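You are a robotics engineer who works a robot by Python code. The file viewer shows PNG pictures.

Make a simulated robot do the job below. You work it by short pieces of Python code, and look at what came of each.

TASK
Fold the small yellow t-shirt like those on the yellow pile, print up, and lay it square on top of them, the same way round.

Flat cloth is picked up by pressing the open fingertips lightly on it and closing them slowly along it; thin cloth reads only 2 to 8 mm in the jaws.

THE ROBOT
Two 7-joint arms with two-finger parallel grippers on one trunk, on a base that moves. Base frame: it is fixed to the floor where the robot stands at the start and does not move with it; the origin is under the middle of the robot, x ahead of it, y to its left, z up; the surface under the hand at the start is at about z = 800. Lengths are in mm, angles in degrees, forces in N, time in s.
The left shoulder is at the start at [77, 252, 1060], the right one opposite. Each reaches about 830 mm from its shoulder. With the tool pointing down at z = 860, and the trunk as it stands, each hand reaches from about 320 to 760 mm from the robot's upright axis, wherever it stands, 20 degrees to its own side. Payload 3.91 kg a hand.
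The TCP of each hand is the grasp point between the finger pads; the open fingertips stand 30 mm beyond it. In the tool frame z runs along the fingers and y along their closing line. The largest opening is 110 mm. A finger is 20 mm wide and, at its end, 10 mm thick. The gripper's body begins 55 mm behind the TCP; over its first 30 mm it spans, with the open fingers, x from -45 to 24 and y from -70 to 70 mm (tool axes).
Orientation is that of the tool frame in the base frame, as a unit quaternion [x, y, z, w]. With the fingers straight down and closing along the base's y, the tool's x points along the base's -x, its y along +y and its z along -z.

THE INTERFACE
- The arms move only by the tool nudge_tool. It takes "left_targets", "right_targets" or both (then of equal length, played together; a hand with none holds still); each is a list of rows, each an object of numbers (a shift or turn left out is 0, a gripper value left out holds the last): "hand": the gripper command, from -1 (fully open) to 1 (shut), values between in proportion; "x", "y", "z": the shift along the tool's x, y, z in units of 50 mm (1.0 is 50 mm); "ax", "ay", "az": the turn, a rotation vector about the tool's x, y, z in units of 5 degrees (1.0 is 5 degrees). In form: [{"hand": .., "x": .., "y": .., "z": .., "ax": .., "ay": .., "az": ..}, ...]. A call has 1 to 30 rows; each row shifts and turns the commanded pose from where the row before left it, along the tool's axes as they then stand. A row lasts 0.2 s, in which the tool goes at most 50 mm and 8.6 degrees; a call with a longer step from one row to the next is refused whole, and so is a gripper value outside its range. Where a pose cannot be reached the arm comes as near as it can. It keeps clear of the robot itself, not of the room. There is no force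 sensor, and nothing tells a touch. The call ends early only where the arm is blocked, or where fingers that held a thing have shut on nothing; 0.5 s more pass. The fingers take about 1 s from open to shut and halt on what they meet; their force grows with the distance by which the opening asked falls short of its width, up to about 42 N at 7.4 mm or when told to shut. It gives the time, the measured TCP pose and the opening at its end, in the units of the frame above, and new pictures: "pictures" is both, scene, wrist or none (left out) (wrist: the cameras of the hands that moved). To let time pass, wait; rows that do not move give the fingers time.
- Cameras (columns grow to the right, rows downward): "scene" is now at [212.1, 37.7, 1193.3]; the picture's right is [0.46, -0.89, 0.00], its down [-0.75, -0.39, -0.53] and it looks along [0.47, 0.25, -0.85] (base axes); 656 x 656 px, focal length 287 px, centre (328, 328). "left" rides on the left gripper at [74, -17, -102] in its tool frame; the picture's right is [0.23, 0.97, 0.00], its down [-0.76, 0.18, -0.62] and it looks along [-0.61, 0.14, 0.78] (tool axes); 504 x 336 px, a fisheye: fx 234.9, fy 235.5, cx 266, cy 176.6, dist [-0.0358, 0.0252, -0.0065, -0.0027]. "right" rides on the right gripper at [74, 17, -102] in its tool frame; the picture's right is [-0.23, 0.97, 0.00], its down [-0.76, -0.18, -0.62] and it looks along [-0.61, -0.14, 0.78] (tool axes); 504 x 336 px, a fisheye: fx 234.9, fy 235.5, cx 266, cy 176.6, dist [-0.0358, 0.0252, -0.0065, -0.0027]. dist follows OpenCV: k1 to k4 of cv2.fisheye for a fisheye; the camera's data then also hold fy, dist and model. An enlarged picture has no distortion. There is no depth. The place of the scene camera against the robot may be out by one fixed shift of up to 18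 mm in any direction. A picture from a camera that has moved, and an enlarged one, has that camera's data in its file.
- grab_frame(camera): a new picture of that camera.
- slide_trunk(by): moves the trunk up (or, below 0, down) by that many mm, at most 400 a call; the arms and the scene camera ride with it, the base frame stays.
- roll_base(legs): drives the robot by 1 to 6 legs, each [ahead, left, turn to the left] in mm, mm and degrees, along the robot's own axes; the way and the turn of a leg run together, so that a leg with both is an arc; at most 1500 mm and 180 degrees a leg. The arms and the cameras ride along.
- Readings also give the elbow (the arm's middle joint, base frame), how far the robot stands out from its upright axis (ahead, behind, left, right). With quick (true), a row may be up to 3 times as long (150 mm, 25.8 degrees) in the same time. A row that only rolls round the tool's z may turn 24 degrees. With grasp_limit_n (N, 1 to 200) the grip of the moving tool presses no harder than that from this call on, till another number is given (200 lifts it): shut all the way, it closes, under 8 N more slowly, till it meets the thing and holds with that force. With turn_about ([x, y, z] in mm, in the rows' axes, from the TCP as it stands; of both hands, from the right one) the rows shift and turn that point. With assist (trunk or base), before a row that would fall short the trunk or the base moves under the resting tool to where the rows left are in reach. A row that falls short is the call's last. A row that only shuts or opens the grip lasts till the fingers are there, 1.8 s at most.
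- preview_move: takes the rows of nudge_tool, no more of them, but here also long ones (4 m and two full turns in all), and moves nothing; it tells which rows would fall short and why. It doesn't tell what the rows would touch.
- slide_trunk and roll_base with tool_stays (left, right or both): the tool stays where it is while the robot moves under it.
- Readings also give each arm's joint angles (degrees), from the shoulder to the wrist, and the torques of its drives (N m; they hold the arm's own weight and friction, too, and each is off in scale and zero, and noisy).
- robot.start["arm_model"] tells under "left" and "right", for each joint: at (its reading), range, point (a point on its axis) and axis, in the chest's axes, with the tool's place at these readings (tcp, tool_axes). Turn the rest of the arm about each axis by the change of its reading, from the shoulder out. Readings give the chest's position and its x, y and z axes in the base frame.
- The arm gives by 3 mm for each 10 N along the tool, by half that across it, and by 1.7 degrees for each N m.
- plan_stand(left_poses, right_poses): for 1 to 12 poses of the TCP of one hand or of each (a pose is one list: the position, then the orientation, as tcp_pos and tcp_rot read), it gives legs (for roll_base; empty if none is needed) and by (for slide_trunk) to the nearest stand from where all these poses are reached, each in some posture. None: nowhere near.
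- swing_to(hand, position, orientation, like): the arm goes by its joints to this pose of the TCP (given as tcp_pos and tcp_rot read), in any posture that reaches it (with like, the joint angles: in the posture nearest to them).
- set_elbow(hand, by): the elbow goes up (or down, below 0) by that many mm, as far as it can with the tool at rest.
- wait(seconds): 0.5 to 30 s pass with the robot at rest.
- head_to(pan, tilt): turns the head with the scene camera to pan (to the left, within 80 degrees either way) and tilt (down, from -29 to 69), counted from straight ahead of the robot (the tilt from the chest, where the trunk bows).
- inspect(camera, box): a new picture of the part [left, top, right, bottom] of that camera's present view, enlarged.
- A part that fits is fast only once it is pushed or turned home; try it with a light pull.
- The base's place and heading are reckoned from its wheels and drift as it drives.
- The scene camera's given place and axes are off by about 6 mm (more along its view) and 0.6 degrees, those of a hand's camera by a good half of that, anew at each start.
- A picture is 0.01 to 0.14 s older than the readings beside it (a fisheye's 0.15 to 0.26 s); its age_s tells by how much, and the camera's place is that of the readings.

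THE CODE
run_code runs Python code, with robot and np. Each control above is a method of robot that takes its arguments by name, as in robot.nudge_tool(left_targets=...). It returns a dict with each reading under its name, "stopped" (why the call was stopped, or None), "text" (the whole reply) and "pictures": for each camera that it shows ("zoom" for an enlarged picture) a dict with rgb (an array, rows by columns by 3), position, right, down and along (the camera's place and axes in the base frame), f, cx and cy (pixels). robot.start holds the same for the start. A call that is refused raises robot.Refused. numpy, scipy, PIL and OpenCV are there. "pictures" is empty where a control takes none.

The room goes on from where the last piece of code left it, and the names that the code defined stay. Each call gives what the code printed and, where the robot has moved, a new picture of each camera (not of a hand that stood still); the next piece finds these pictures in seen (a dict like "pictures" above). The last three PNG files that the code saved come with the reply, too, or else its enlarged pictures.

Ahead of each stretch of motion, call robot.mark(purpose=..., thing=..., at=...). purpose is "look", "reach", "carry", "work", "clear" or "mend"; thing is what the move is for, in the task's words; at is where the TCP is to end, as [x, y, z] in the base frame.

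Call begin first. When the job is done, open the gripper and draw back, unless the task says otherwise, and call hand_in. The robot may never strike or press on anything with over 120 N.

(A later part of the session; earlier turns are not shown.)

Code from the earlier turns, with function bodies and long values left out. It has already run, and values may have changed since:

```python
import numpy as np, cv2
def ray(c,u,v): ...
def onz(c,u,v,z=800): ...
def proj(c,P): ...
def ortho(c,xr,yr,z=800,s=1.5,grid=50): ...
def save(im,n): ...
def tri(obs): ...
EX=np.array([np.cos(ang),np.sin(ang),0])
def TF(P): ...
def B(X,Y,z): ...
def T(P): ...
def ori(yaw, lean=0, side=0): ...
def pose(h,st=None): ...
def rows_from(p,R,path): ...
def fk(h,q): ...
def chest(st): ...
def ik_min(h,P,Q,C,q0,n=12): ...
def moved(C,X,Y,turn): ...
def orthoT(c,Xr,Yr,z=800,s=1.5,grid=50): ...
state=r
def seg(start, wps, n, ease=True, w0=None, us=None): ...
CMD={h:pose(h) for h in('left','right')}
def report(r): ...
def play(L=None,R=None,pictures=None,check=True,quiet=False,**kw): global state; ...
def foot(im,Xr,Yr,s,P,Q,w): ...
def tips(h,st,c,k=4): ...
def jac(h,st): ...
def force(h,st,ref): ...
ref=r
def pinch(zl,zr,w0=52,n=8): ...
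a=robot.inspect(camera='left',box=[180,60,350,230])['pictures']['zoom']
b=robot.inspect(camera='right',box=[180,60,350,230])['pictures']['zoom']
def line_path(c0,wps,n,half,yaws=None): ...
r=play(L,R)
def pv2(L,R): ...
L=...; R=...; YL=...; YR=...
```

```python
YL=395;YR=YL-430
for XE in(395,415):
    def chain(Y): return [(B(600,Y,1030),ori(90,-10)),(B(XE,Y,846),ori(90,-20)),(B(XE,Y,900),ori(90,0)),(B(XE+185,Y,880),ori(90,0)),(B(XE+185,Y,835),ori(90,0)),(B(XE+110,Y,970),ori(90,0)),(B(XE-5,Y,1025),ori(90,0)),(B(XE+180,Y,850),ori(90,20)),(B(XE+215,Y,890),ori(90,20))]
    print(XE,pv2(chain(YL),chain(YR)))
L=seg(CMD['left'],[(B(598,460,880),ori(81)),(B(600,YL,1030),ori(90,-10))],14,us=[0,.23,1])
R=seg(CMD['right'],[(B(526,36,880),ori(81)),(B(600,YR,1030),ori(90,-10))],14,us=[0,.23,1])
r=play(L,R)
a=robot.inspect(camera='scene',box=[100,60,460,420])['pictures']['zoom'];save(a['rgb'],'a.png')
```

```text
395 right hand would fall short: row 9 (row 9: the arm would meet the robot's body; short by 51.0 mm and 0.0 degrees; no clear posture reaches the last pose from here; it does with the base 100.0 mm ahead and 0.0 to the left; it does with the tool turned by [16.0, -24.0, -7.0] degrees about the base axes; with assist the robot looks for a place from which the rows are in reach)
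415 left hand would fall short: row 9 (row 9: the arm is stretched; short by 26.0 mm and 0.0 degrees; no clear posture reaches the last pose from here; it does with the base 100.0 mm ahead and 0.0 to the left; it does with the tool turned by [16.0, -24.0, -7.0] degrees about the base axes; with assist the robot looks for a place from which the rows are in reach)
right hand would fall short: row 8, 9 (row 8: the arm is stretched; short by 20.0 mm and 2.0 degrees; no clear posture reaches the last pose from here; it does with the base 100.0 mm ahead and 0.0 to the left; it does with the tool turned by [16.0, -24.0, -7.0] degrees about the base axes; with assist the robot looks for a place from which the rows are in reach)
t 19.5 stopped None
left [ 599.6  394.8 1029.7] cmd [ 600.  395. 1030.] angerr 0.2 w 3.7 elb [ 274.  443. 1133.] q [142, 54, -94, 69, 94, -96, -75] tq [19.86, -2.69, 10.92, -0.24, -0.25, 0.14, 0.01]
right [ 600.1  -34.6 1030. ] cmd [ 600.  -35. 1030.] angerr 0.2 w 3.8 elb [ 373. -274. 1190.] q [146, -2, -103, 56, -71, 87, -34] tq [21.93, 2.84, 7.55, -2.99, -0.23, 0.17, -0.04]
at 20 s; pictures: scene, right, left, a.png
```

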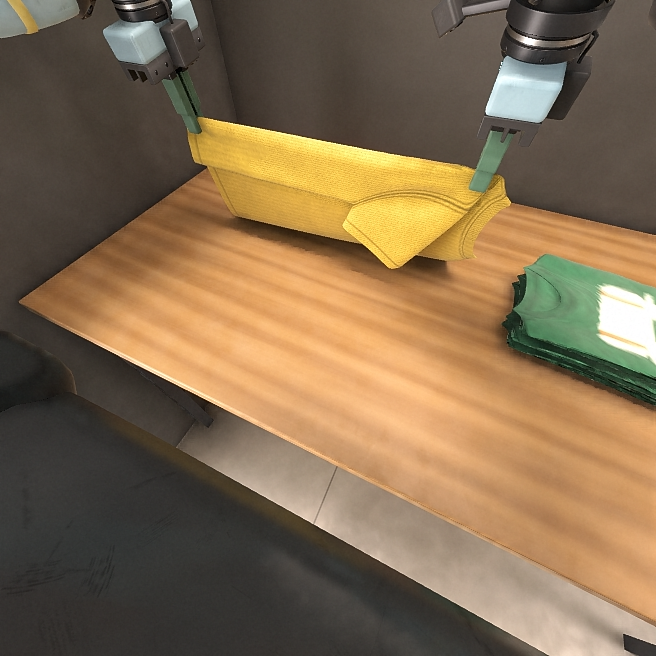

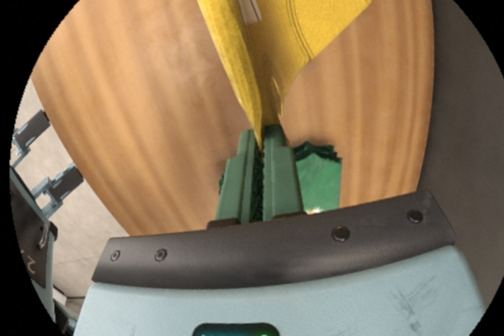

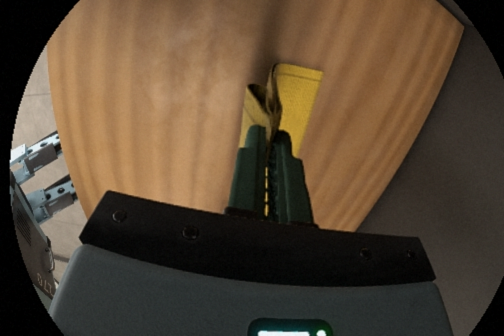

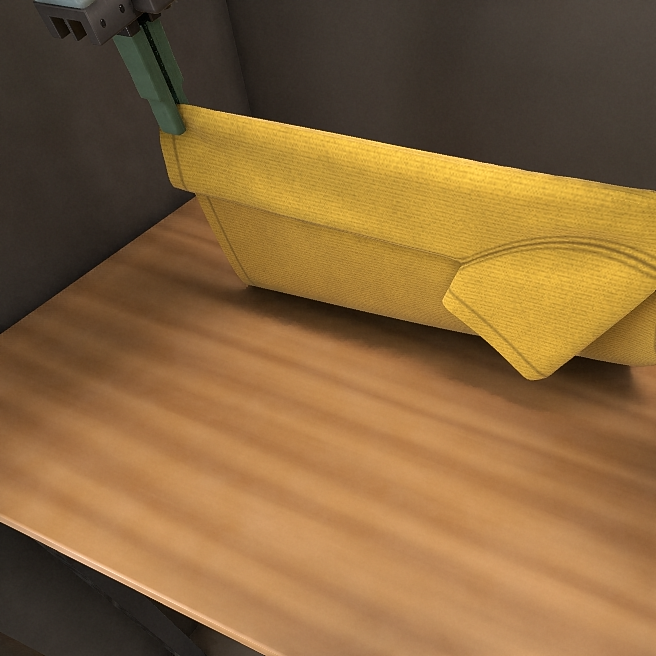

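```python
S4=seen['scene'];L4=seen['left'];R4=seen['right']
def onY(c,u,v,Y):
    d=T(ray(c,u,v));o=T(c['position']);return o+d*(Y-o[1])/d[1]
d=T(ray(a,537,380));o=T(a['position'])
for z in(850,840,830,820): print('tip',(o+d*(z-o[2])/d[2]).round())
print('flap hem corner',T(tri([(a,174,187),(L4,247,85)])[0]).round(),tri([(a,174,187),(L4,247,85)])[1])
print('body touch',T(onz(a,248,286,806)).round(),T(onz(L4,276,64,806)).round(),'far corner',T(onz(L4,323,71,806)).round())
b=robot.inspect(camera='left',box=[200,30,350,180])['pictures']['zoom'];save(np.clip((b['rgb']/255.)**.7*255,0,255).astype(np.uint8),'a.png')
```

```text
tip [591.  26. 850.]
tip [602.  28. 840.]
tip [613.  29. 830.]
tip [624.  31. 820.]
flap hem corner [592. 414. 949.] [0.3, 0.3]
body touch [649. 413. 806.] [648. 409. 806.] far corner [720. 416. 806.]
at 20 s; pictures: a.png
```

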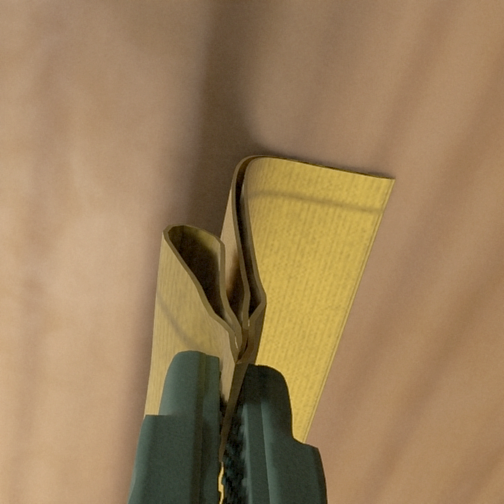

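```python
XE=382
def lay(Y): return [(B(580,Y,997),ori(90,-12)),(B(480,Y,918),ori(90,-19)),(B(XE,Y,846),ori(90,-25))]
L=seg(CMD['left'],lay(YL),20);R=seg(CMD['right'],lay(YR),20)
print(pv2(L+[(B(XE-35,YL,885),ori(90,-20))],R+[(B(XE-35,YR,885),ori(90,-20))]))
r=play(L,R)
b=robot.inspect(camera='left',box=[200,30,400,230])['pictures']['zoom'];save(np.clip((b['rgb']/255.)**.7*255,0,255).astype(np.uint8),'a.png')
```

```text
every row is in reach
t 24.5 stopped None
left [381.8 394.  845.9] cmd [382. 395. 846.] angerr 0.3 w 3.6 elb [  21.  521. 1048.] q [128, 103, -104, 132, 71, -64, -57] tq [4.4, -1.43, 11.14, 0.5, -0.3, 0.3, -0.04]
right [382.1 -34.8 846.3] cmd [382. -35. 846.] angerr 0.3 w 3.8 elb [ 373. -282. 1191.] q [148, -1, -117, 121, -104, 67, 35] tq [15.31, 2.92, 6.99, -1.59, -0.27, 0.44, -0.05]
at 25 s; pictures: scene, right, left, a.png
```

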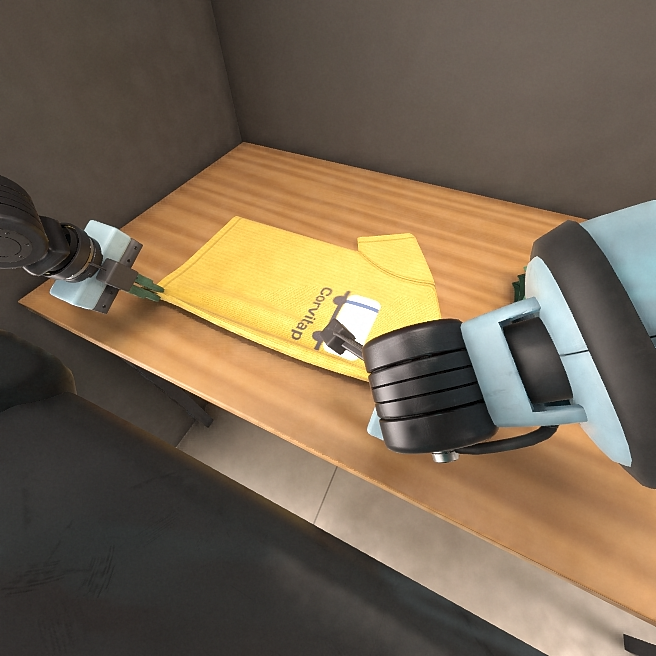

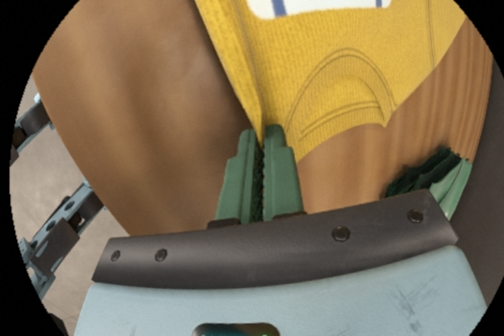

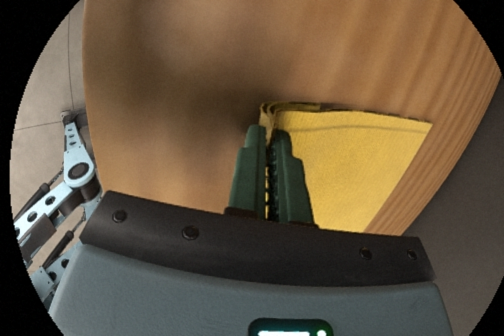

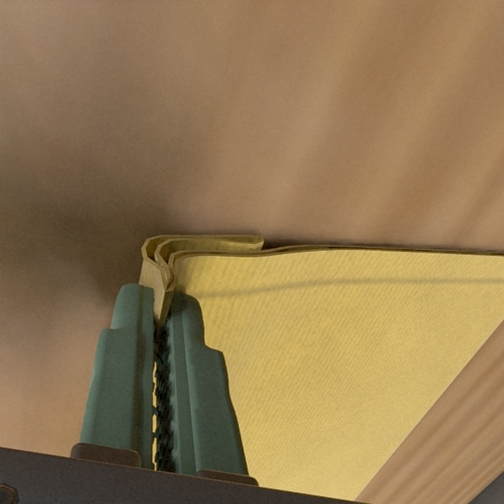

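```python
robot.mark(purpose='clear',thing='small yellow t-shirt',at=B(362,YL,885).round().tolist())
def rel(Y): return [(B(XE-1,Y,847),ori(90,-25),24),(B(XE-3,Y,848),ori(90,-25),32),(B(XE-6,Y,849),ori(90,-25),32),(B(XE-12,Y,852),ori(90,-25),32),(B(XE-20,Y,861),ori(90,-23),36),(B(XE-22,Y,875),ori(90,-20),42),(B(XE-15,Y,892),ori(90,-17),48)]
r=play(rel(YL),rel(YR),quiet=True)
robot.mark(purpose='reach',thing='small yellow t-shirt',at=B(575,YL,838).round().tolist())
def ov(Y): return [(B(450,Y,915),ori(90,-8),52),(B(570,Y,880),ori(90),52)]
r=play(seg(CMD['left'],ov(YL),10,w0=48),seg(CMD['right'],ov(YR),10,w0=48))
S5=robot.inspect(camera='scene',box=[130,130,470,470])['pictures']['zoom'];L5=robot.grab_frame(camera='left')['pictures']['left'];R5=robot.grab_frame(camera='right')['pictures']['right']
save(orthoT(S5,(320,820),(-150,480),z=808,s=1.8),'a.png')
a=foot(orthoT(L5,(340,720),(280,480),z=808,s=2.4),(340,720),(280,480),2.4,*CMD['left'],52)
b=foot(orthoT(R5,(340,720),(-130,130),z=808,s=2.4),(340,720),(-130,130),2.4,*CMD['right'],52)
save(np.hstack([a,b]),'b.png')
```

```text
t 28.9 stopped None
left [569.9 394.3 879.6] cmd [570. 395. 880.] angerr 0.4 w 50.6 elb [ 268.  457. 1077.] q [128, 58, -98, 76, 94, -88, -73] tq [18.95, -0.58, 11.85, 0.14, -0.2, 0.09, -0.03]
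right [570.5 -34.8 880.2] cmd [570. -35. 880.] angerr 0.3 w 50.8 elb [ 396. -285. 1116.] q [134, 0, -107, 64, -72, 80, -30] tq [21.84, 0.99, 8.11, -2.4, -0.05, 0.05, -0.07]
at 29 s; pictures: scene, right, left, a.png, b.png
```

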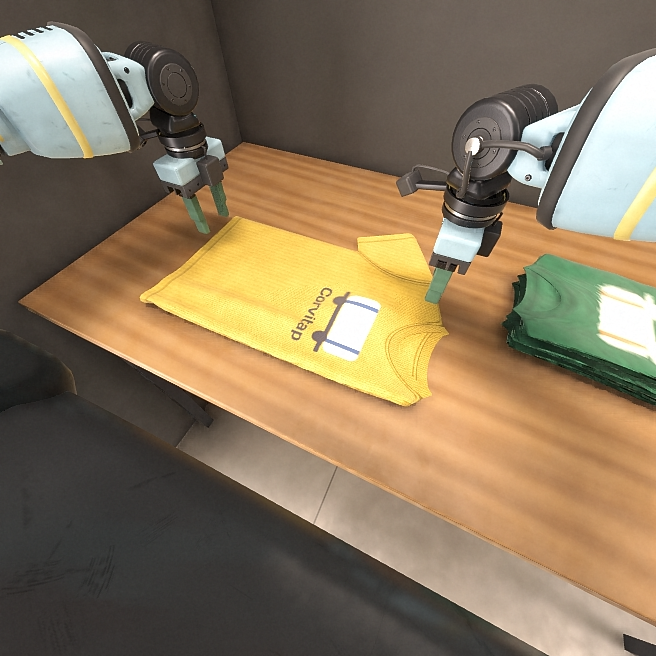

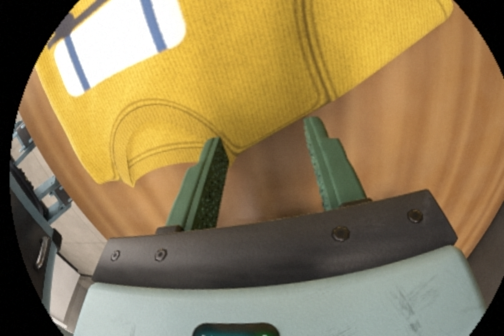

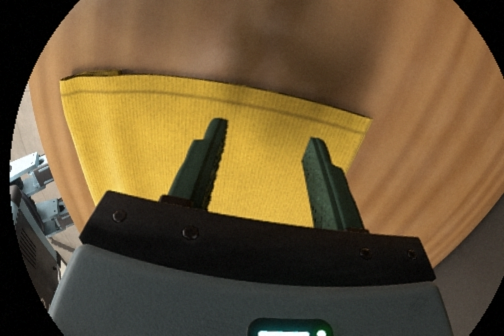

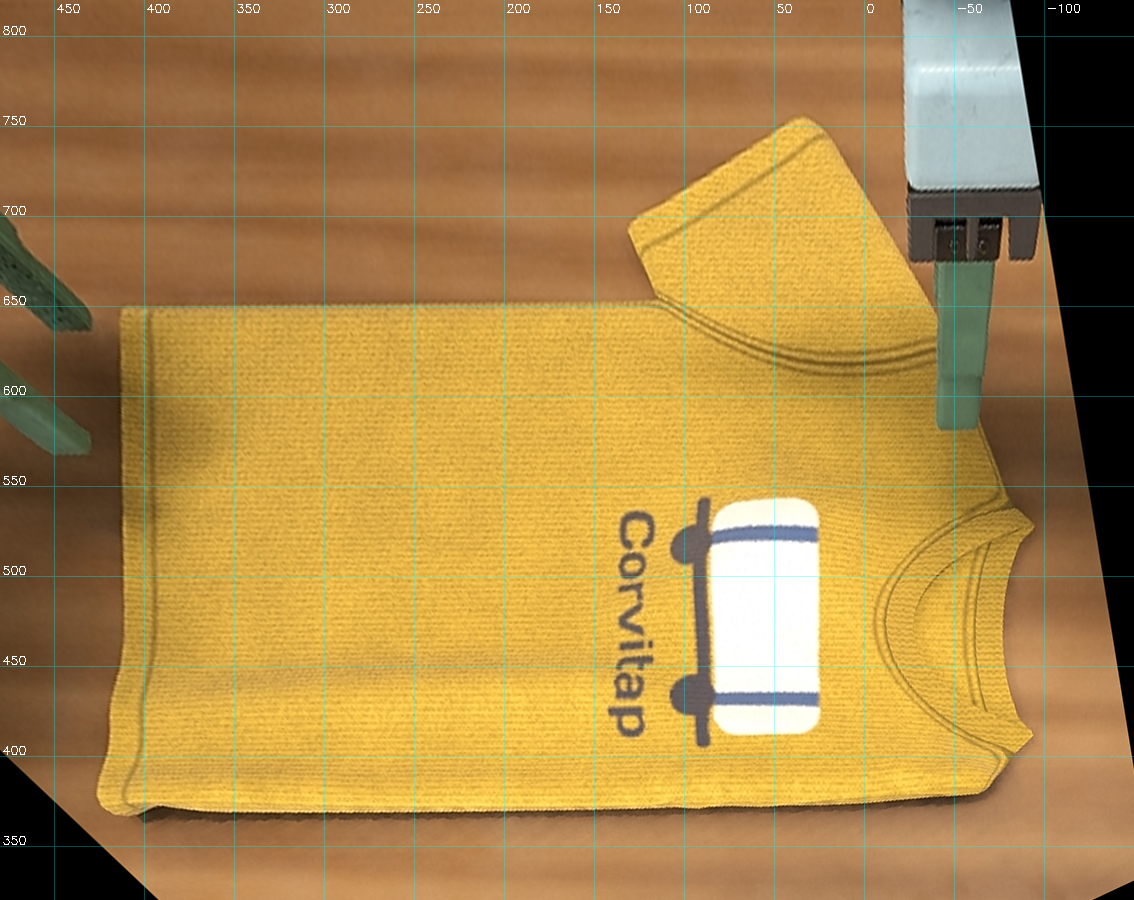

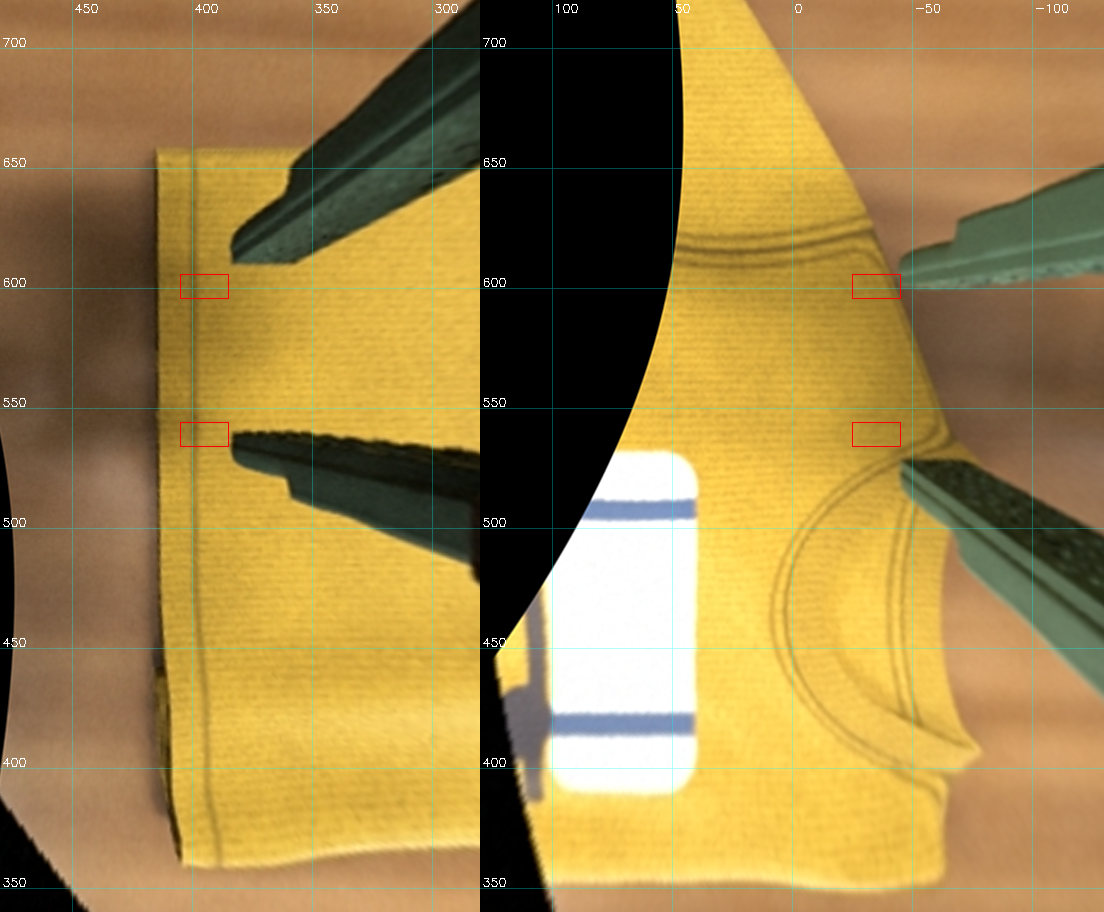

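```python
GL=(573,394);GR=(568,-30)
r=play(seg(CMD['left'],[(B(*GL,850),ori(90)),(B(*GL,835.5),ori(90))],6,us=[0,.5,1]),seg(CMD['right'],[(B(*GR,850),ori(90)),(B(*GR,833.5),ori(90))],6,us=[0,.5,1]))
```

```text
t 30.5 stopped None
left [572.3 394.  837.6] cmd [573.  394.  835.5] angerr 0.4 w 50.6 elb [ 271.  456. 1060.] q [124, 58, -98, 75, 92, -83, -73] tq [16.17, -0.61, 10.02, 0.33, -0.03, 0.17, -0.04]
right [567.9 -29.6 836.1] cmd [568.  -30.  833.5] angerr 0.2 w 50.8 elb [ 399. -278. 1091.] q [129, -1, -109, 63, -74, 76, -29] tq [20.53, 0.65, 6.96, -1.06, 0.21, 0.1, 0.09]
at 31 s; pictures: scene, right, left
```

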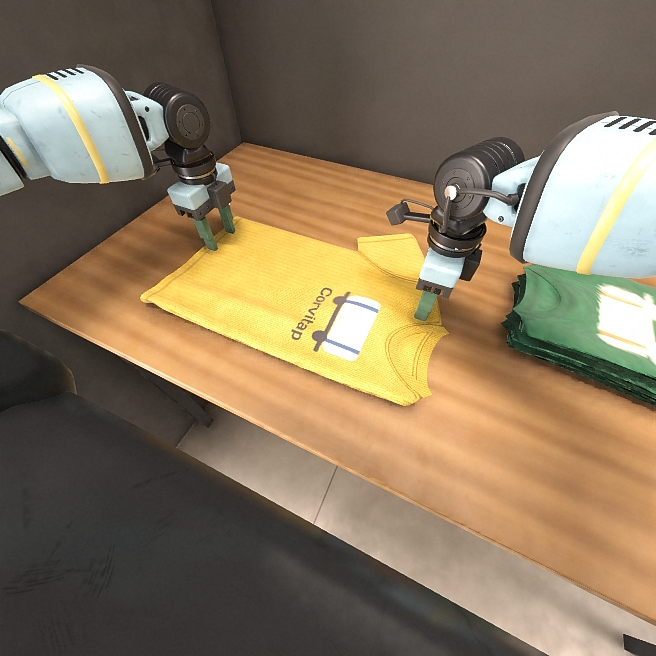

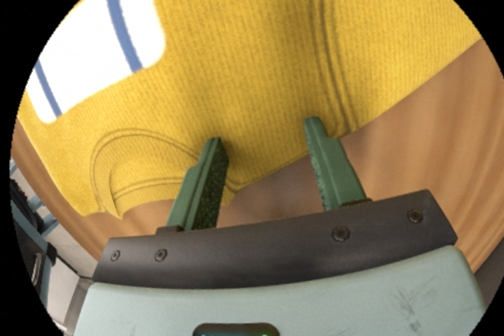

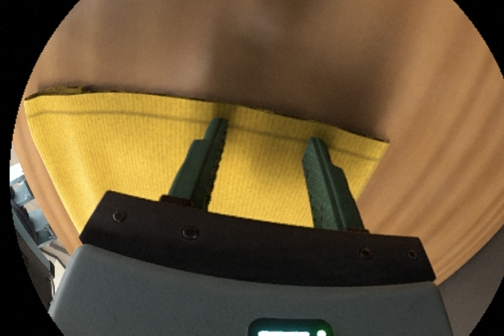

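```python
def tipp(X,Y,h,lean,z0=808,yaw=90,side=0):
    Q=ori(yaw,lean,side);return (B(X,Y,z0+h)-Q.apply([0,0,30]),Q)
YL,YR=394,-30.5
def up(Y,dx): return [tipp(532+dx,Y,40,2),tipp(495+dx,Y,102,5),tipp(442+dx,Y,155,8),tipp(380+dx,Y,188,10)]
def dn(Y,dx): return [tipp(402+dx,Y,167,11),tipp(478+dx,Y,95,17),tipp(541+dx,Y,14,25)]
print(pv2(up(YL,3)+dn(YL,3)+[(B(580,YL,885),ori(90,18))],up(YR,-2)+dn(YR,-2)+[(B(575,YR,885),ori(90,18))]))
out=[]
for h in('left','right'):
    p,Q=CMD[h];ws=list(np.linspace(51,0,9)[1:])+[0,0]
    out.append([(p-EX*(51-max(w,4))/2,Q,w) for w in ws])
r=play(*out,check=False)
a=robot.inspect(camera='left',box=[180,60,350,230])['pictures']['zoom'];b=robot.inspect(camera='right',box=[180,60,350,230])['pictures']['zoom']
save(np.hstack([a['rgb'],b['rgb']]),'a.png')
```

```text
every row is in reach
t 32.9 stopped None
left [549.6 393.5 837.2] cmd [549.5 394.  835.5] angerr 0.3 w 3.2 elb [ 252.  469. 1064.] q [125, 62, -100, 81, 92, -83, -70] tq [15.15, 0.08, 9.21, 0.0, 0.08, -0.33, -0.05]
right [545.3 -29.6 836.3] cmd [544.5 -30.  833.5] angerr 0.3 w 4.1 elb [ 399. -292. 1100.] q [130, 1, -110, 71, -76, 75, -24] tq [19.24, 0.48, 6.98, -0.69, 0.09, 0.35, 0.12]
at 33 s; pictures: scene, right, left, a.png
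```

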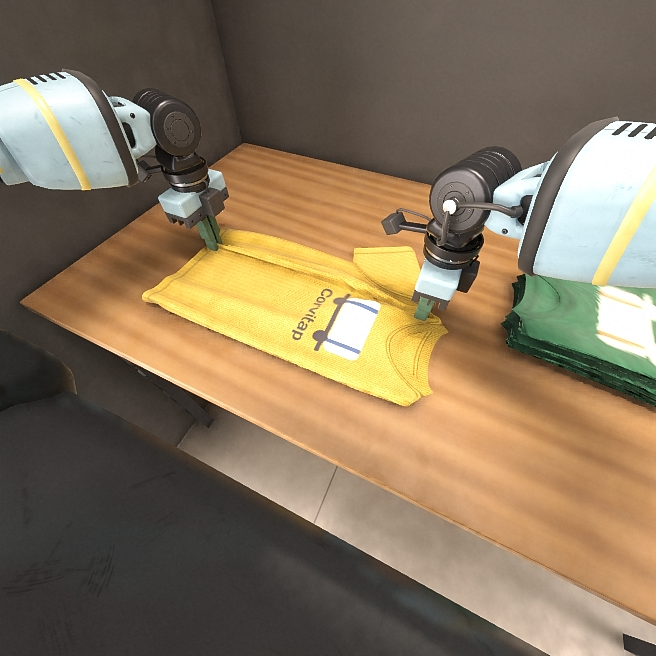

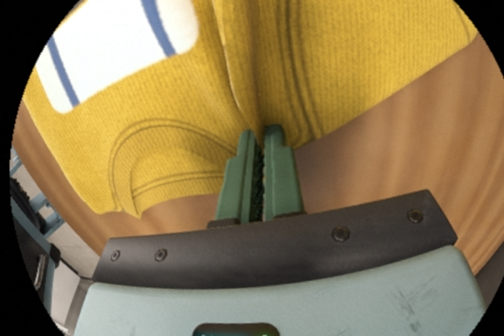

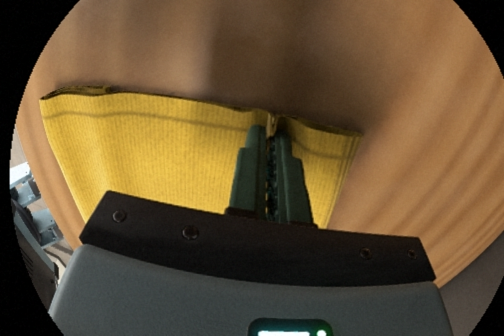

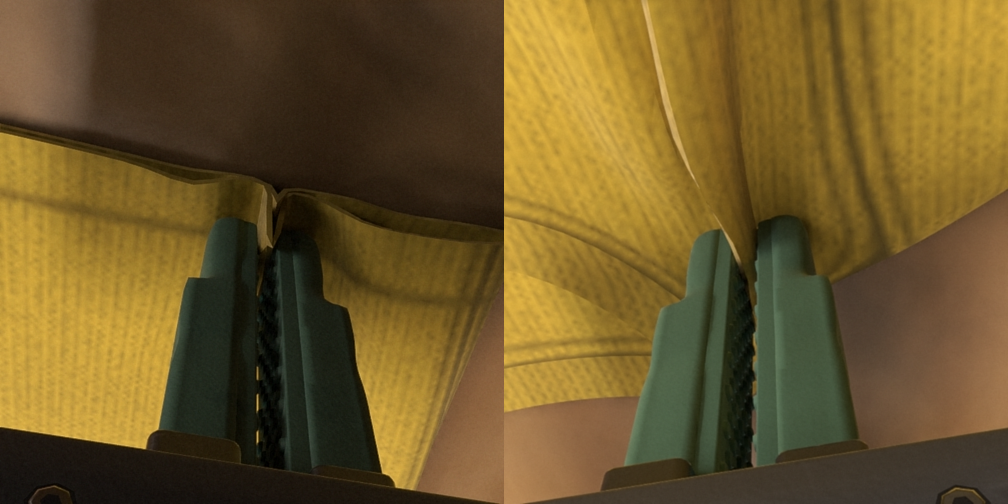

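```python
L6=seen['left'];R6=seen['right']
print('far hem corner',T(onz(L6,363,134,809)).round(),'near',T(onz(L6,41,98,818)).round())
robot.mark(purpose='work',thing='small yellow t-shirt',at=tipp(544,YL,14,25)[0].round().tolist())
r=play(seg(CMD['left'],up(YL,3),16),seg(CMD['right'],up(YR,-2),16))
a=robot.inspect(camera='left',box=[170,10,370,210])['pictures']['zoom'];b=robot.inspect(camera='right',box=[150,0,350,200])['pictures']['zoom']
save(np.clip((np.hstack([a['rgb'],b['rgb']])/255.)**.7*255,0,255).astype(np.uint8),'a.png')
```

```text
far hem corner [609. 416. 809.] near [371. 409. 818.]
t 36.5 stopped None
left [ 386.9  393.8 1024.3] cmd [ 388.2  394.  1025.5] angerr 0.2 w 3.2 elb [ 149.  509. 1118.] q [164, 78, -111, 106, 109, -115, -59] tq [10.52, -8.05, 11.56, -1.26, 0.03, -0.27, -0.08]
right [ 383.   -30.3 1025.6] cmd [ 383.2  -30.5 1025.5] angerr 0.2 w 4.1 elb [ 363. -334. 1217.] q [151, 9, -95, 96, -52, 87, -6] tq [17.11, 1.91, 8.89, -3.09, 0.35, 0.11, 0.04]
at 37 s; pictures: scene, right, left, a.png
```

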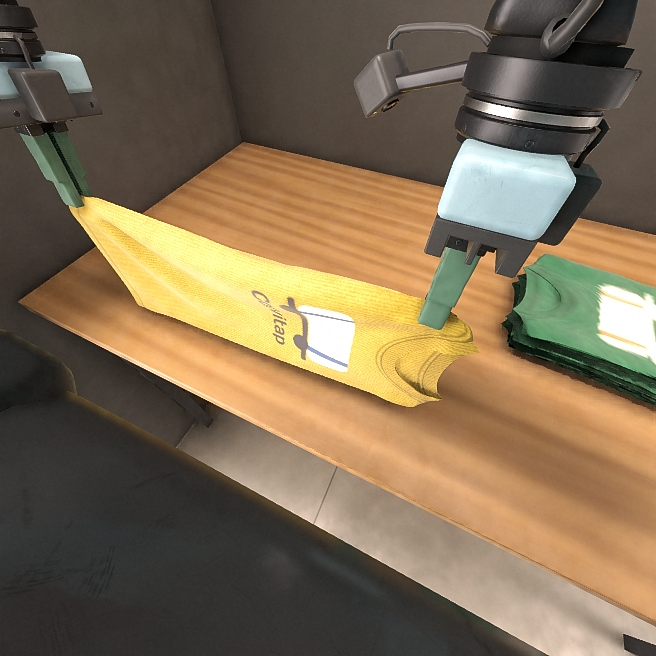

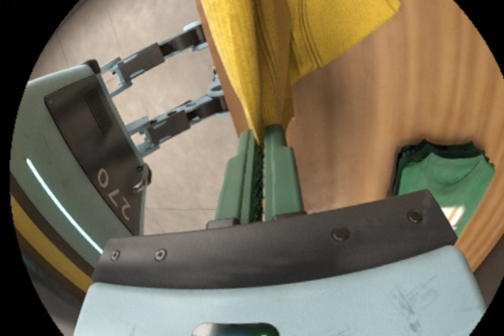

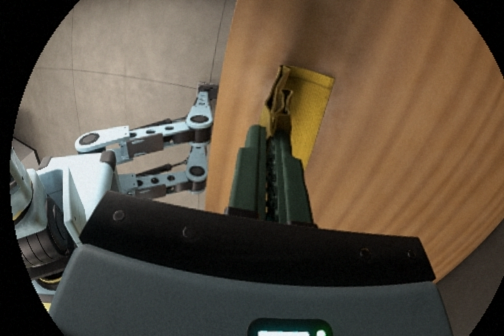

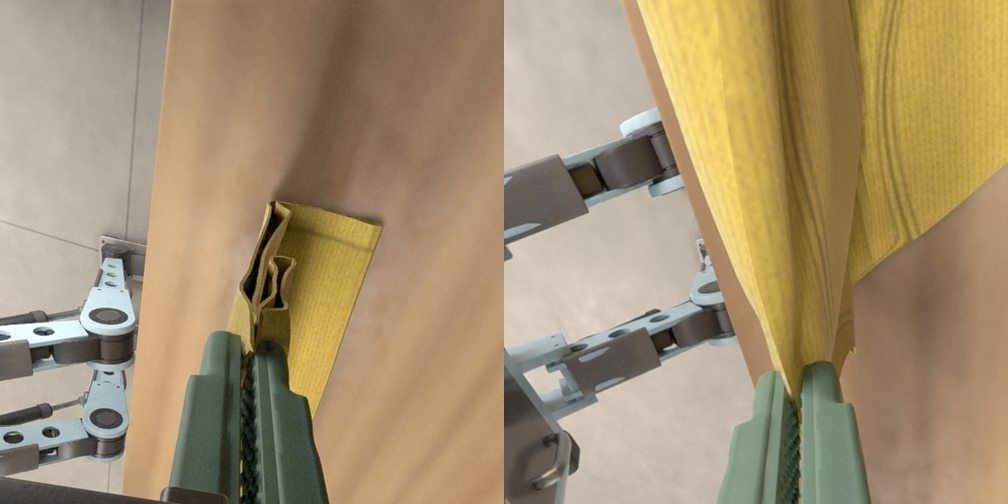

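```python
L7=seen['left'];R7=seen['right'];S7=seen['scene']
print('flap1 end',T(onz(L7,334,78,808)).round(),'bottom',T(onz(L7,282,65,812)).round(),'sleeve1 tip',T(onz(R7,400,6,808)).round())
a=robot.inspect(camera='right',box=[200,0,420,120])['pictures']['zoom'];save(a['rgb'],'a.png')
b=robot.inspect(camera='scene',box=[330,260,510,440])['pictures']['zoom'];save(b['rgb'],'b.png')
save(orthoT(R7,(300,640),(-130,130),z=808,s=2.4),'c.png')
```

```text
flap1 end [438. 415. 808.] bottom [366. 411. 812.] sleeve1 tip [540.  48. 808.]
at 39 s; pictures: a.png, b.png, c.png
```

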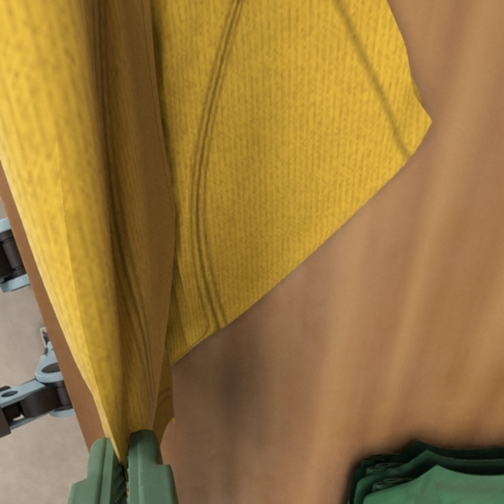

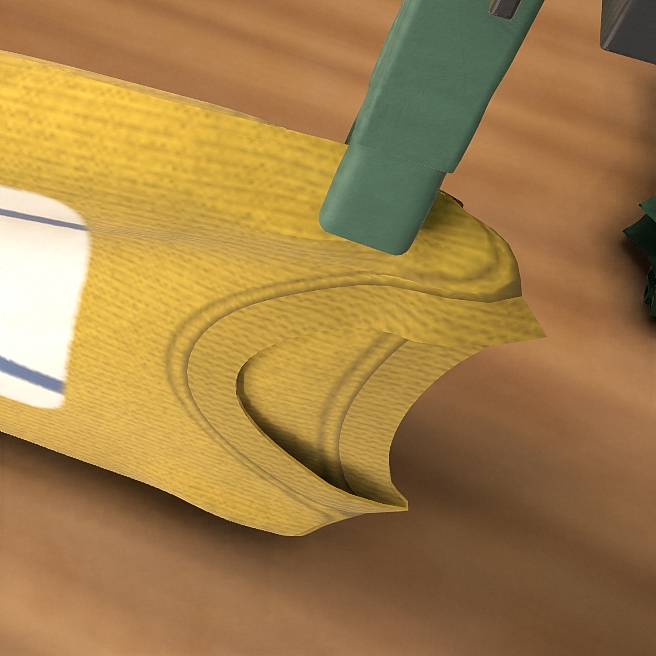

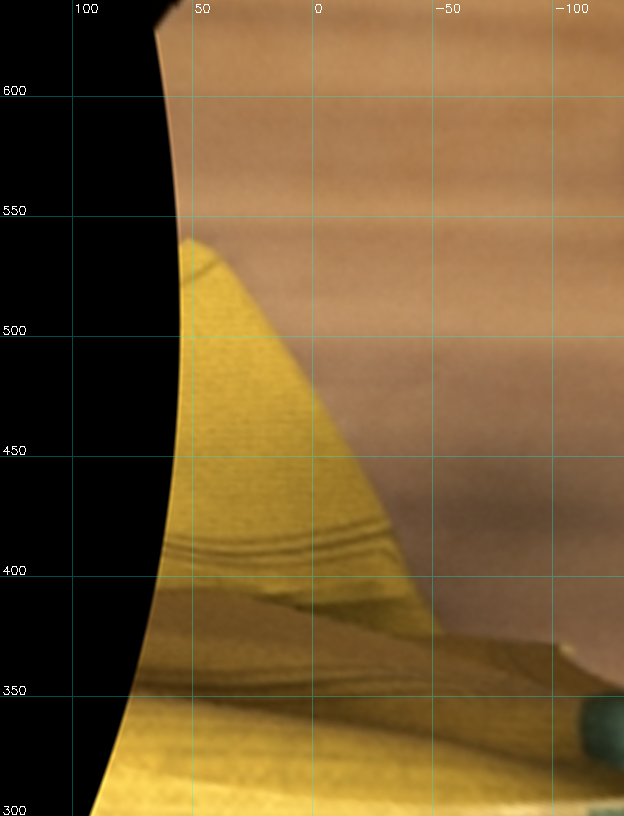

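```python
def dn(Y,dx): return [tipp(394+dx,Y,166,11),tipp(471+dx,Y,95,17),tipp(535+dx,Y,15,25)]
r=play(seg(CMD['left'],dn(YL,3),20),seg(CMD['right'],dn(YR,-2),20))
a=robot.inspect(camera='left',box=[60,10,330,210])['pictures']['zoom']
save(np.clip((a['rgb']/255.)**.7*255,0,255).astype(np.uint8),'a.png')
S8=robot.inspect(camera='scene',box=[120,130,460,470])['pictures']['zoom']
save(orthoT(S8,(320,680),(-150,480),z=815,s=1.8),'b.png')
```

```text
t 43.0 stopped None
left [549.9 394.1 849.6] cmd [550.7 394.  850.2] angerr 0.3 w 3.2 elb [ 327.  399. 1082.] q [130, 43, -116, 53, 110, -102, -84] tq [21.81, -0.96, 8.6, -1.26, -0.07, -0.45, -0.04]
right [545.4 -30.7 850.9] cmd [545.7 -30.5 850.2] angerr 0.4 w 4.0 elb [ 391. -229. 1060.] q [124, -10, -105, 37, -59, 99, -44] tq [22.48, 0.78, 6.41, -0.58, 0.26, 0.45, 0.12]
at 43 s; pictures: scene, right, left, a.png, b.png
```

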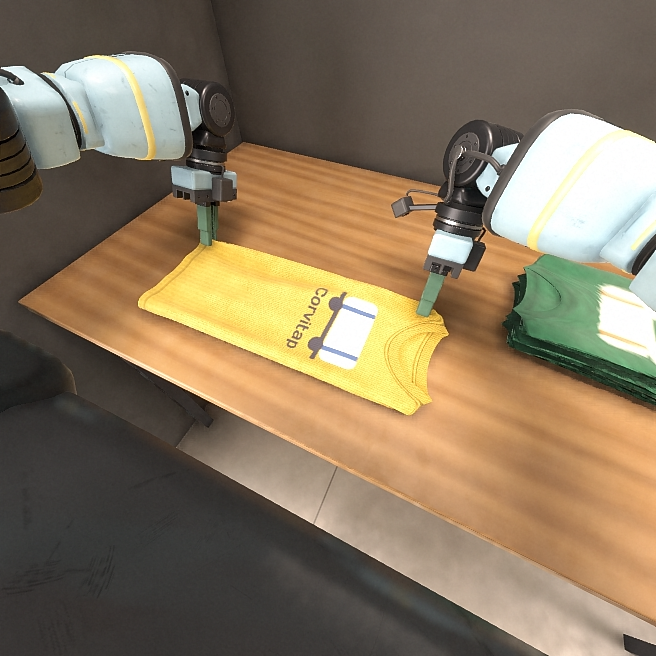

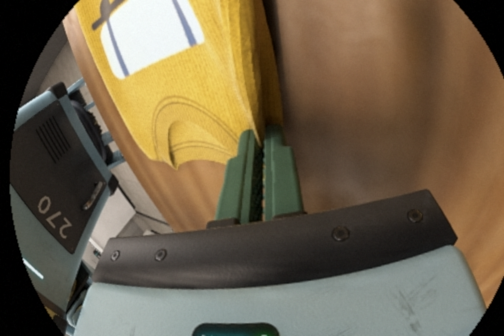

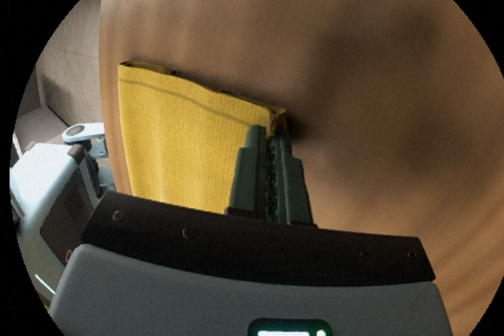

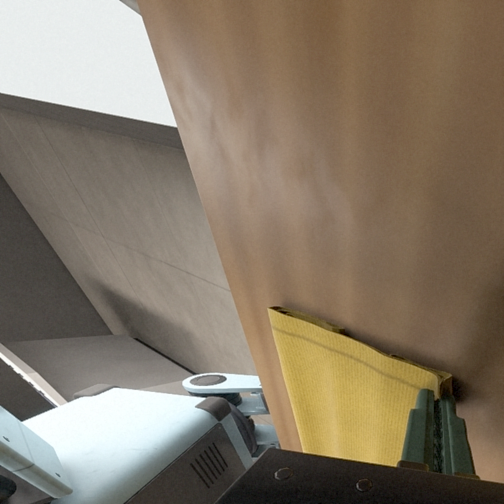

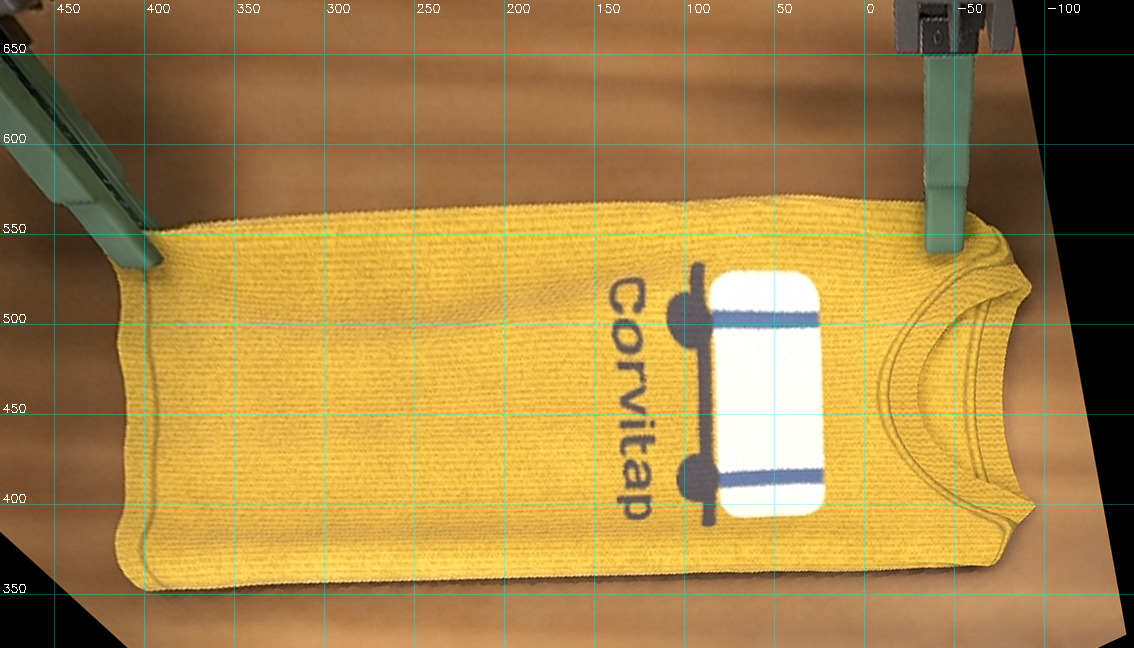

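```python
def P7(p): return p[0].round(1).tolist()+p[1].as_quat().round(4).tolist()
def ps(Ls,Rs):
    r_=robot.plan_stand(left_poses=[P7(p) for p in Ls],right_poses=[P7(p) for p in Rs]);return r_['text']
gl=tipp(542,163,4,0,yaw=0,side=5);gr=tipp(378,163,4,0,yaw=0,side=-10)
print(ps([gl],[gr]))
print(ps([gl,tipp(542,163,270,0,yaw=0,side=5)],[gr,tipp(378,163,270,0,yaw=0,side=-10)]))
for lt,le in((-45,-35),(-60,-45)):
    print(lt,ps([tipp(850,-626,265,lt,side=5),tipp(630,-626,45,le,side=5)],[tipp(850,-790,265,lt,side=-10),tipp(630,-790,45,le,side=-10)]))
print(pv2([(B(560,394,900),ori(90,5)),(B(545,163,900),gl[1]),gl],[(B(555,-30,900),ori(90,5)),(B(378,163,900),gr[1]),gr]))
S9=seen['scene'];print('dark thing',T(onz(S9,625,637,0)).round(),T(onz(S9,625,637,50)).round(),'left foot',T(onz(S9,210,427,0)).round())
print('knee L',tri([(L4,76,169),(L7,200,119)]))
print('base',T(np.r_[state['robot x, y, heading'][:2],0]).round(),state['stands out'],state['trunk travel left (down, up)'],state['chest position'])
a=robot.inspect(camera='scene',box=[456,456,656,656])['pictures']['zoom'];save(a['rgb'],'a.png')
```

```text
legs: [[0.0, 75.0, 0.0]]
by: 0.0
legs: [[75.0, 150.0, 0.0]]
by: 100.0
-45 legs: [[225.0, -525.0, 0.0], [0.0, 0.0, -15.0]]
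by: 100.0
-60 legs: [[150.0, -450.0, 0.0], [0.0, 0.0, -15.0]]
by: 0.0
right hand would fall short: row 2, 3 (row 2: the arm would meet the robot's body; short by 63.0 mm and 23.0 degrees; no clear posture reaches the last pose from here; it does with the base 71.0 mm ahead and 71.0 to the left; it does with the tool turned by [15.0, -3.0, 3.0] degrees about the base axes; with assist the robot looks for a place from which the rows are in reach)
dark thing [ 339. -917.    0.] [ 334. -880.   50.] left foot [313. 558.   0.]
knee L (array([342.7, 203.8, 830.7]), [55.0, 55.0])
base [ -8. -62.   0.] [700.0, 310.0, 560.0, 320.0] [-323.0, 192.0] [39.2, -70.1, 1070.5]
at 43 s; pictures: scene, a.png
```

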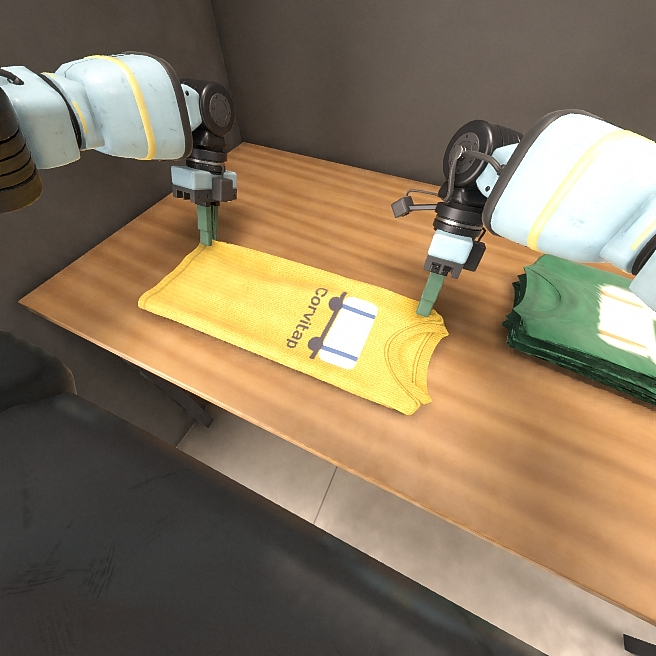

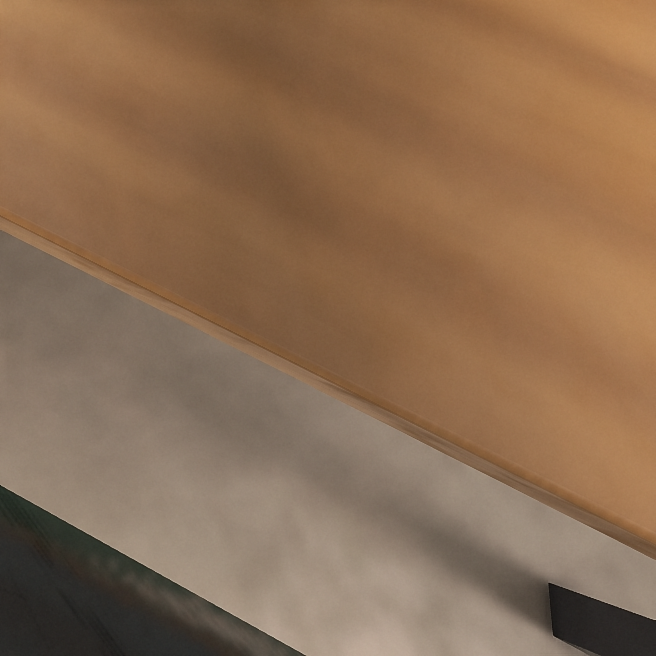

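```python
for o_ in[[(L7,200,119),(R7,195,33)],[(L7,197,172),(R7,215,103)]]:
    P,e=tri(o_);print('knee',T(P).round(),e)
def pair(X,Y,h,yaw,lean=0,half=82,sl=4,sr=-10,z0=808):
    c,s=np.cos(np.radians(yaw)),np.sin(np.radians(yaw))
    return tipp(X+half*c,Y+half*s,h,lean,z0,yaw,sl),tipp(X-half*c,Y-half*s,h,lean,z0,yaw,sr)
def test(prs):
    return pv2([(B(560,394,900),ori(90,5))]+[p[0] for p in prs],[(B(555,-30,900),ori(90,5))]+[p[1] for p in prs])[:330]
for dX,dY in[(0,150),(40,150),(0,190),(40,190),(70,160)]:
    X,Y=460-dX,163-dY
    print(dX,dY,test([pair(X,Y,70,0),pair(X,Y,4,0),pair(X,Y,120,0),pair(X,Y,200,0),pair(X,Y,260,0),pair(X+20,Y-30,280,45,-10),pair(X+40,-60,290,90,-30)]))
for bx in(0,50,90):
    dX=bx+8
    print('pile',bx,test([pair(500,-62,200,90,-20),pair(520,-62,300,90,-45),pair(850-dX,-62,280,90,-62),pair(730-dX,-62,160,90,-50),pair(630-dX,-62,45,90,-40)]))
```

```text
knee [ 80.  72. 403.] [19.0, 19.0]
knee [  79. -181.  408.] [27.0, 27.0]
0 150 left hand would fall short: row 8 (row 8: the arm would meet the other arm; short by 7.0 mm and 6.0 degrees; another posture of the arm reaches the last pose; with assist the robot looks for a place from which the rows are in reach)
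right hand would fall short: row 6, 7, 8 (row 6: the arm would meet the robot's body; short by 10
40 150 left hand would fall short: row 8 (row 8: the arm would meet the other arm; short by 6.0 mm and 5.0 degrees; another posture of the arm reaches the last pose; with assist the robot looks for a place from which the rows are in reach)
right hand would fall short: row 6, 7, 8 (row 6: the arm would meet the robot's body; short by 28
0 190 right hand would fall short: row 6, 7, 8 (row 6: the arm would meet the robot's body; short by 20.0 mm and 0.0 degrees; another posture of the arm reaches the last pose; with assist the robot looks for a place from which the rows are in reach)
40 190 right hand would fall short: row 6, 7, 8 (row 6: the arm would meet the robot's body; short by 40.0 mm and 0.0 degrees; another posture of the arm reaches the last pose; with assist the robot looks for a place from which the rows are in reach)
70 160 left hand would fall short: row 8 (row 8: the arm would meet the robot's body; short by 8.0 mm and 7.0 degrees; the last pose is in reach with the trunk moved by 50.0 mm; with assist the robot looks for a place from which the rows are in reach)
right hand would fall short: row 6, 7, 8 (row 6: the arm would meet the robot's body;
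pile 0 every row is in reach
pile 50 every row is in reach
pile 90 every row is in reach
at 43 s; pictures: scene
```

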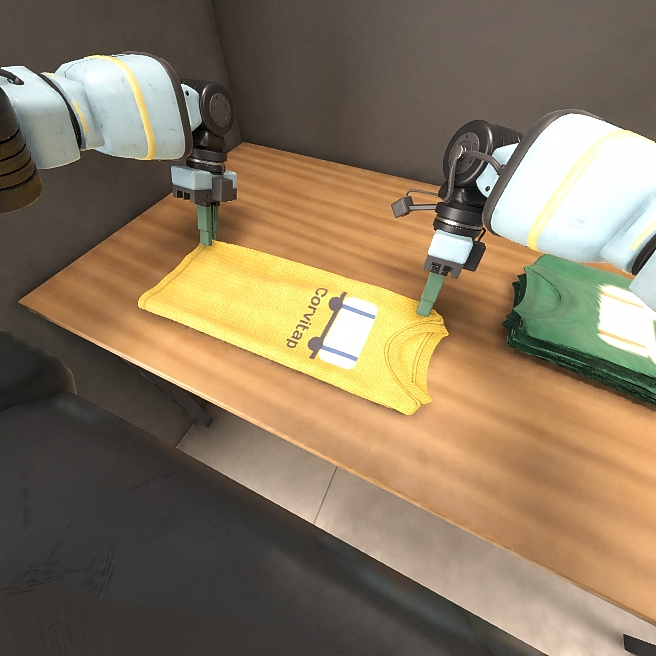

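```python
for dX,dY in[(0,150),(0,170),(0,130)]:
  for sl,sr in((4,-10),(6,-6),(3,-5)):
    X,Y=460-dX,163-dY;k=dict(sl=sl,sr=sr)
    print(dX,dY,sl,sr,test([pair(X,Y,70,0,**k),pair(X,Y,4,0,**k),pair(X,Y,120,0,**k),pair(X,Y,190,0,**k),pair(X+20,Y-15,200,22,-8,**k),pair(X+45,Y-35,210,45,-18,**k),pair(X+70,Y-50,215,68,-30,**k),pair(X+100,-62,220,90,-42,**k),pair(842,-62,200,90,-62,**k),pair(722,-62,80,90,-50,**k),pair(622,-62,-35,90,-40,**k)]))
```

```text
0 150 4 -10 every row is in reach
0 150 6 -6 every row is in reach
0 150 3 -5 every row is in reach
0 170 4 -10 every row is in reach
0 170 6 -6 every row is in reach
0 170 3 -5 every row is in reach
0 130 4 -10 every row is in reach
0 130 6 -6 every row is in reach
0 130 3 -5 every row is in reach
at 43 s; pictures: scene
```

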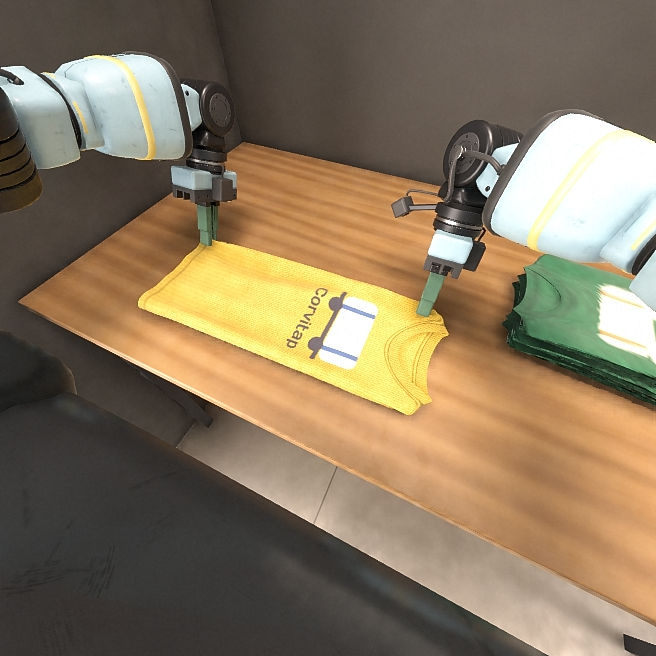

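```python
robot.mark(purpose='clear',thing='small yellow t-shirt',at=B(562,YL,898).round().tolist())
def rel2(h):
    p=CMD[h][0]
    return [(p+B(dx,0,dz),ori(90,l),w) for dx,dz,l,w in[(1,1,25,24),(3,2,25,32),(6,3,25,32),(12,6,23,32),(19,15,19,36),(20,30,14,42),(13,48,8,48)]]
r=play(rel2('left'),rel2('right'),quiet=True)
K=dict(sl=3,sr=-5)
gl,gr=pair(460,163-130,65,0,**K)
robot.mark(purpose='reach',thing='small yellow t-shirt',at=B(542,163,842).round().tolist())
L=seg(CMD['left'],[(B(552,250,915),ori(45,2),58),(*gl,62)],16,w0=48,us=[0,.5,1])
R=seg(CMD['right'],[(B(440,-15,915),ori(45,2),58),(*gr,62)],16,w0=48,us=[0,.5,1])
r=play(L,R);print(r['stands out'])
S10=robot.inspect(camera='scene',box=[120,130,460,470])['pictures']['zoom']
save(orthoT(S10,(320,680),(-150,480),z=815,s=1.8),'b.png')
```

```text
t 49.1 stopped None
left [543.4  32.9 903.4] cmd [543.6  33.  903. ] angerr 0.1 w 61.2 elb [ 381.  287. 1125.] q [135, 22, -103, 85, 106, -84, -119] tq [21.33, 0.53, 11.96, -0.83, -0.09, 0.12, 0.07]
right [375.4  33.6 903.7] cmd [375.4  33.  902.9] angerr 0.2 w 62.6 elb [ 355. -248. 1218.] q [153, -6, -111, 101, -67, 64, 97] tq [16.75, 4.55, 7.54, -3.02, -0.05, 0.02, 0.0]
[660.0, 310.0, 420.0, 310.0]
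at 49 s; pictures: scene, right, left, b.png
```

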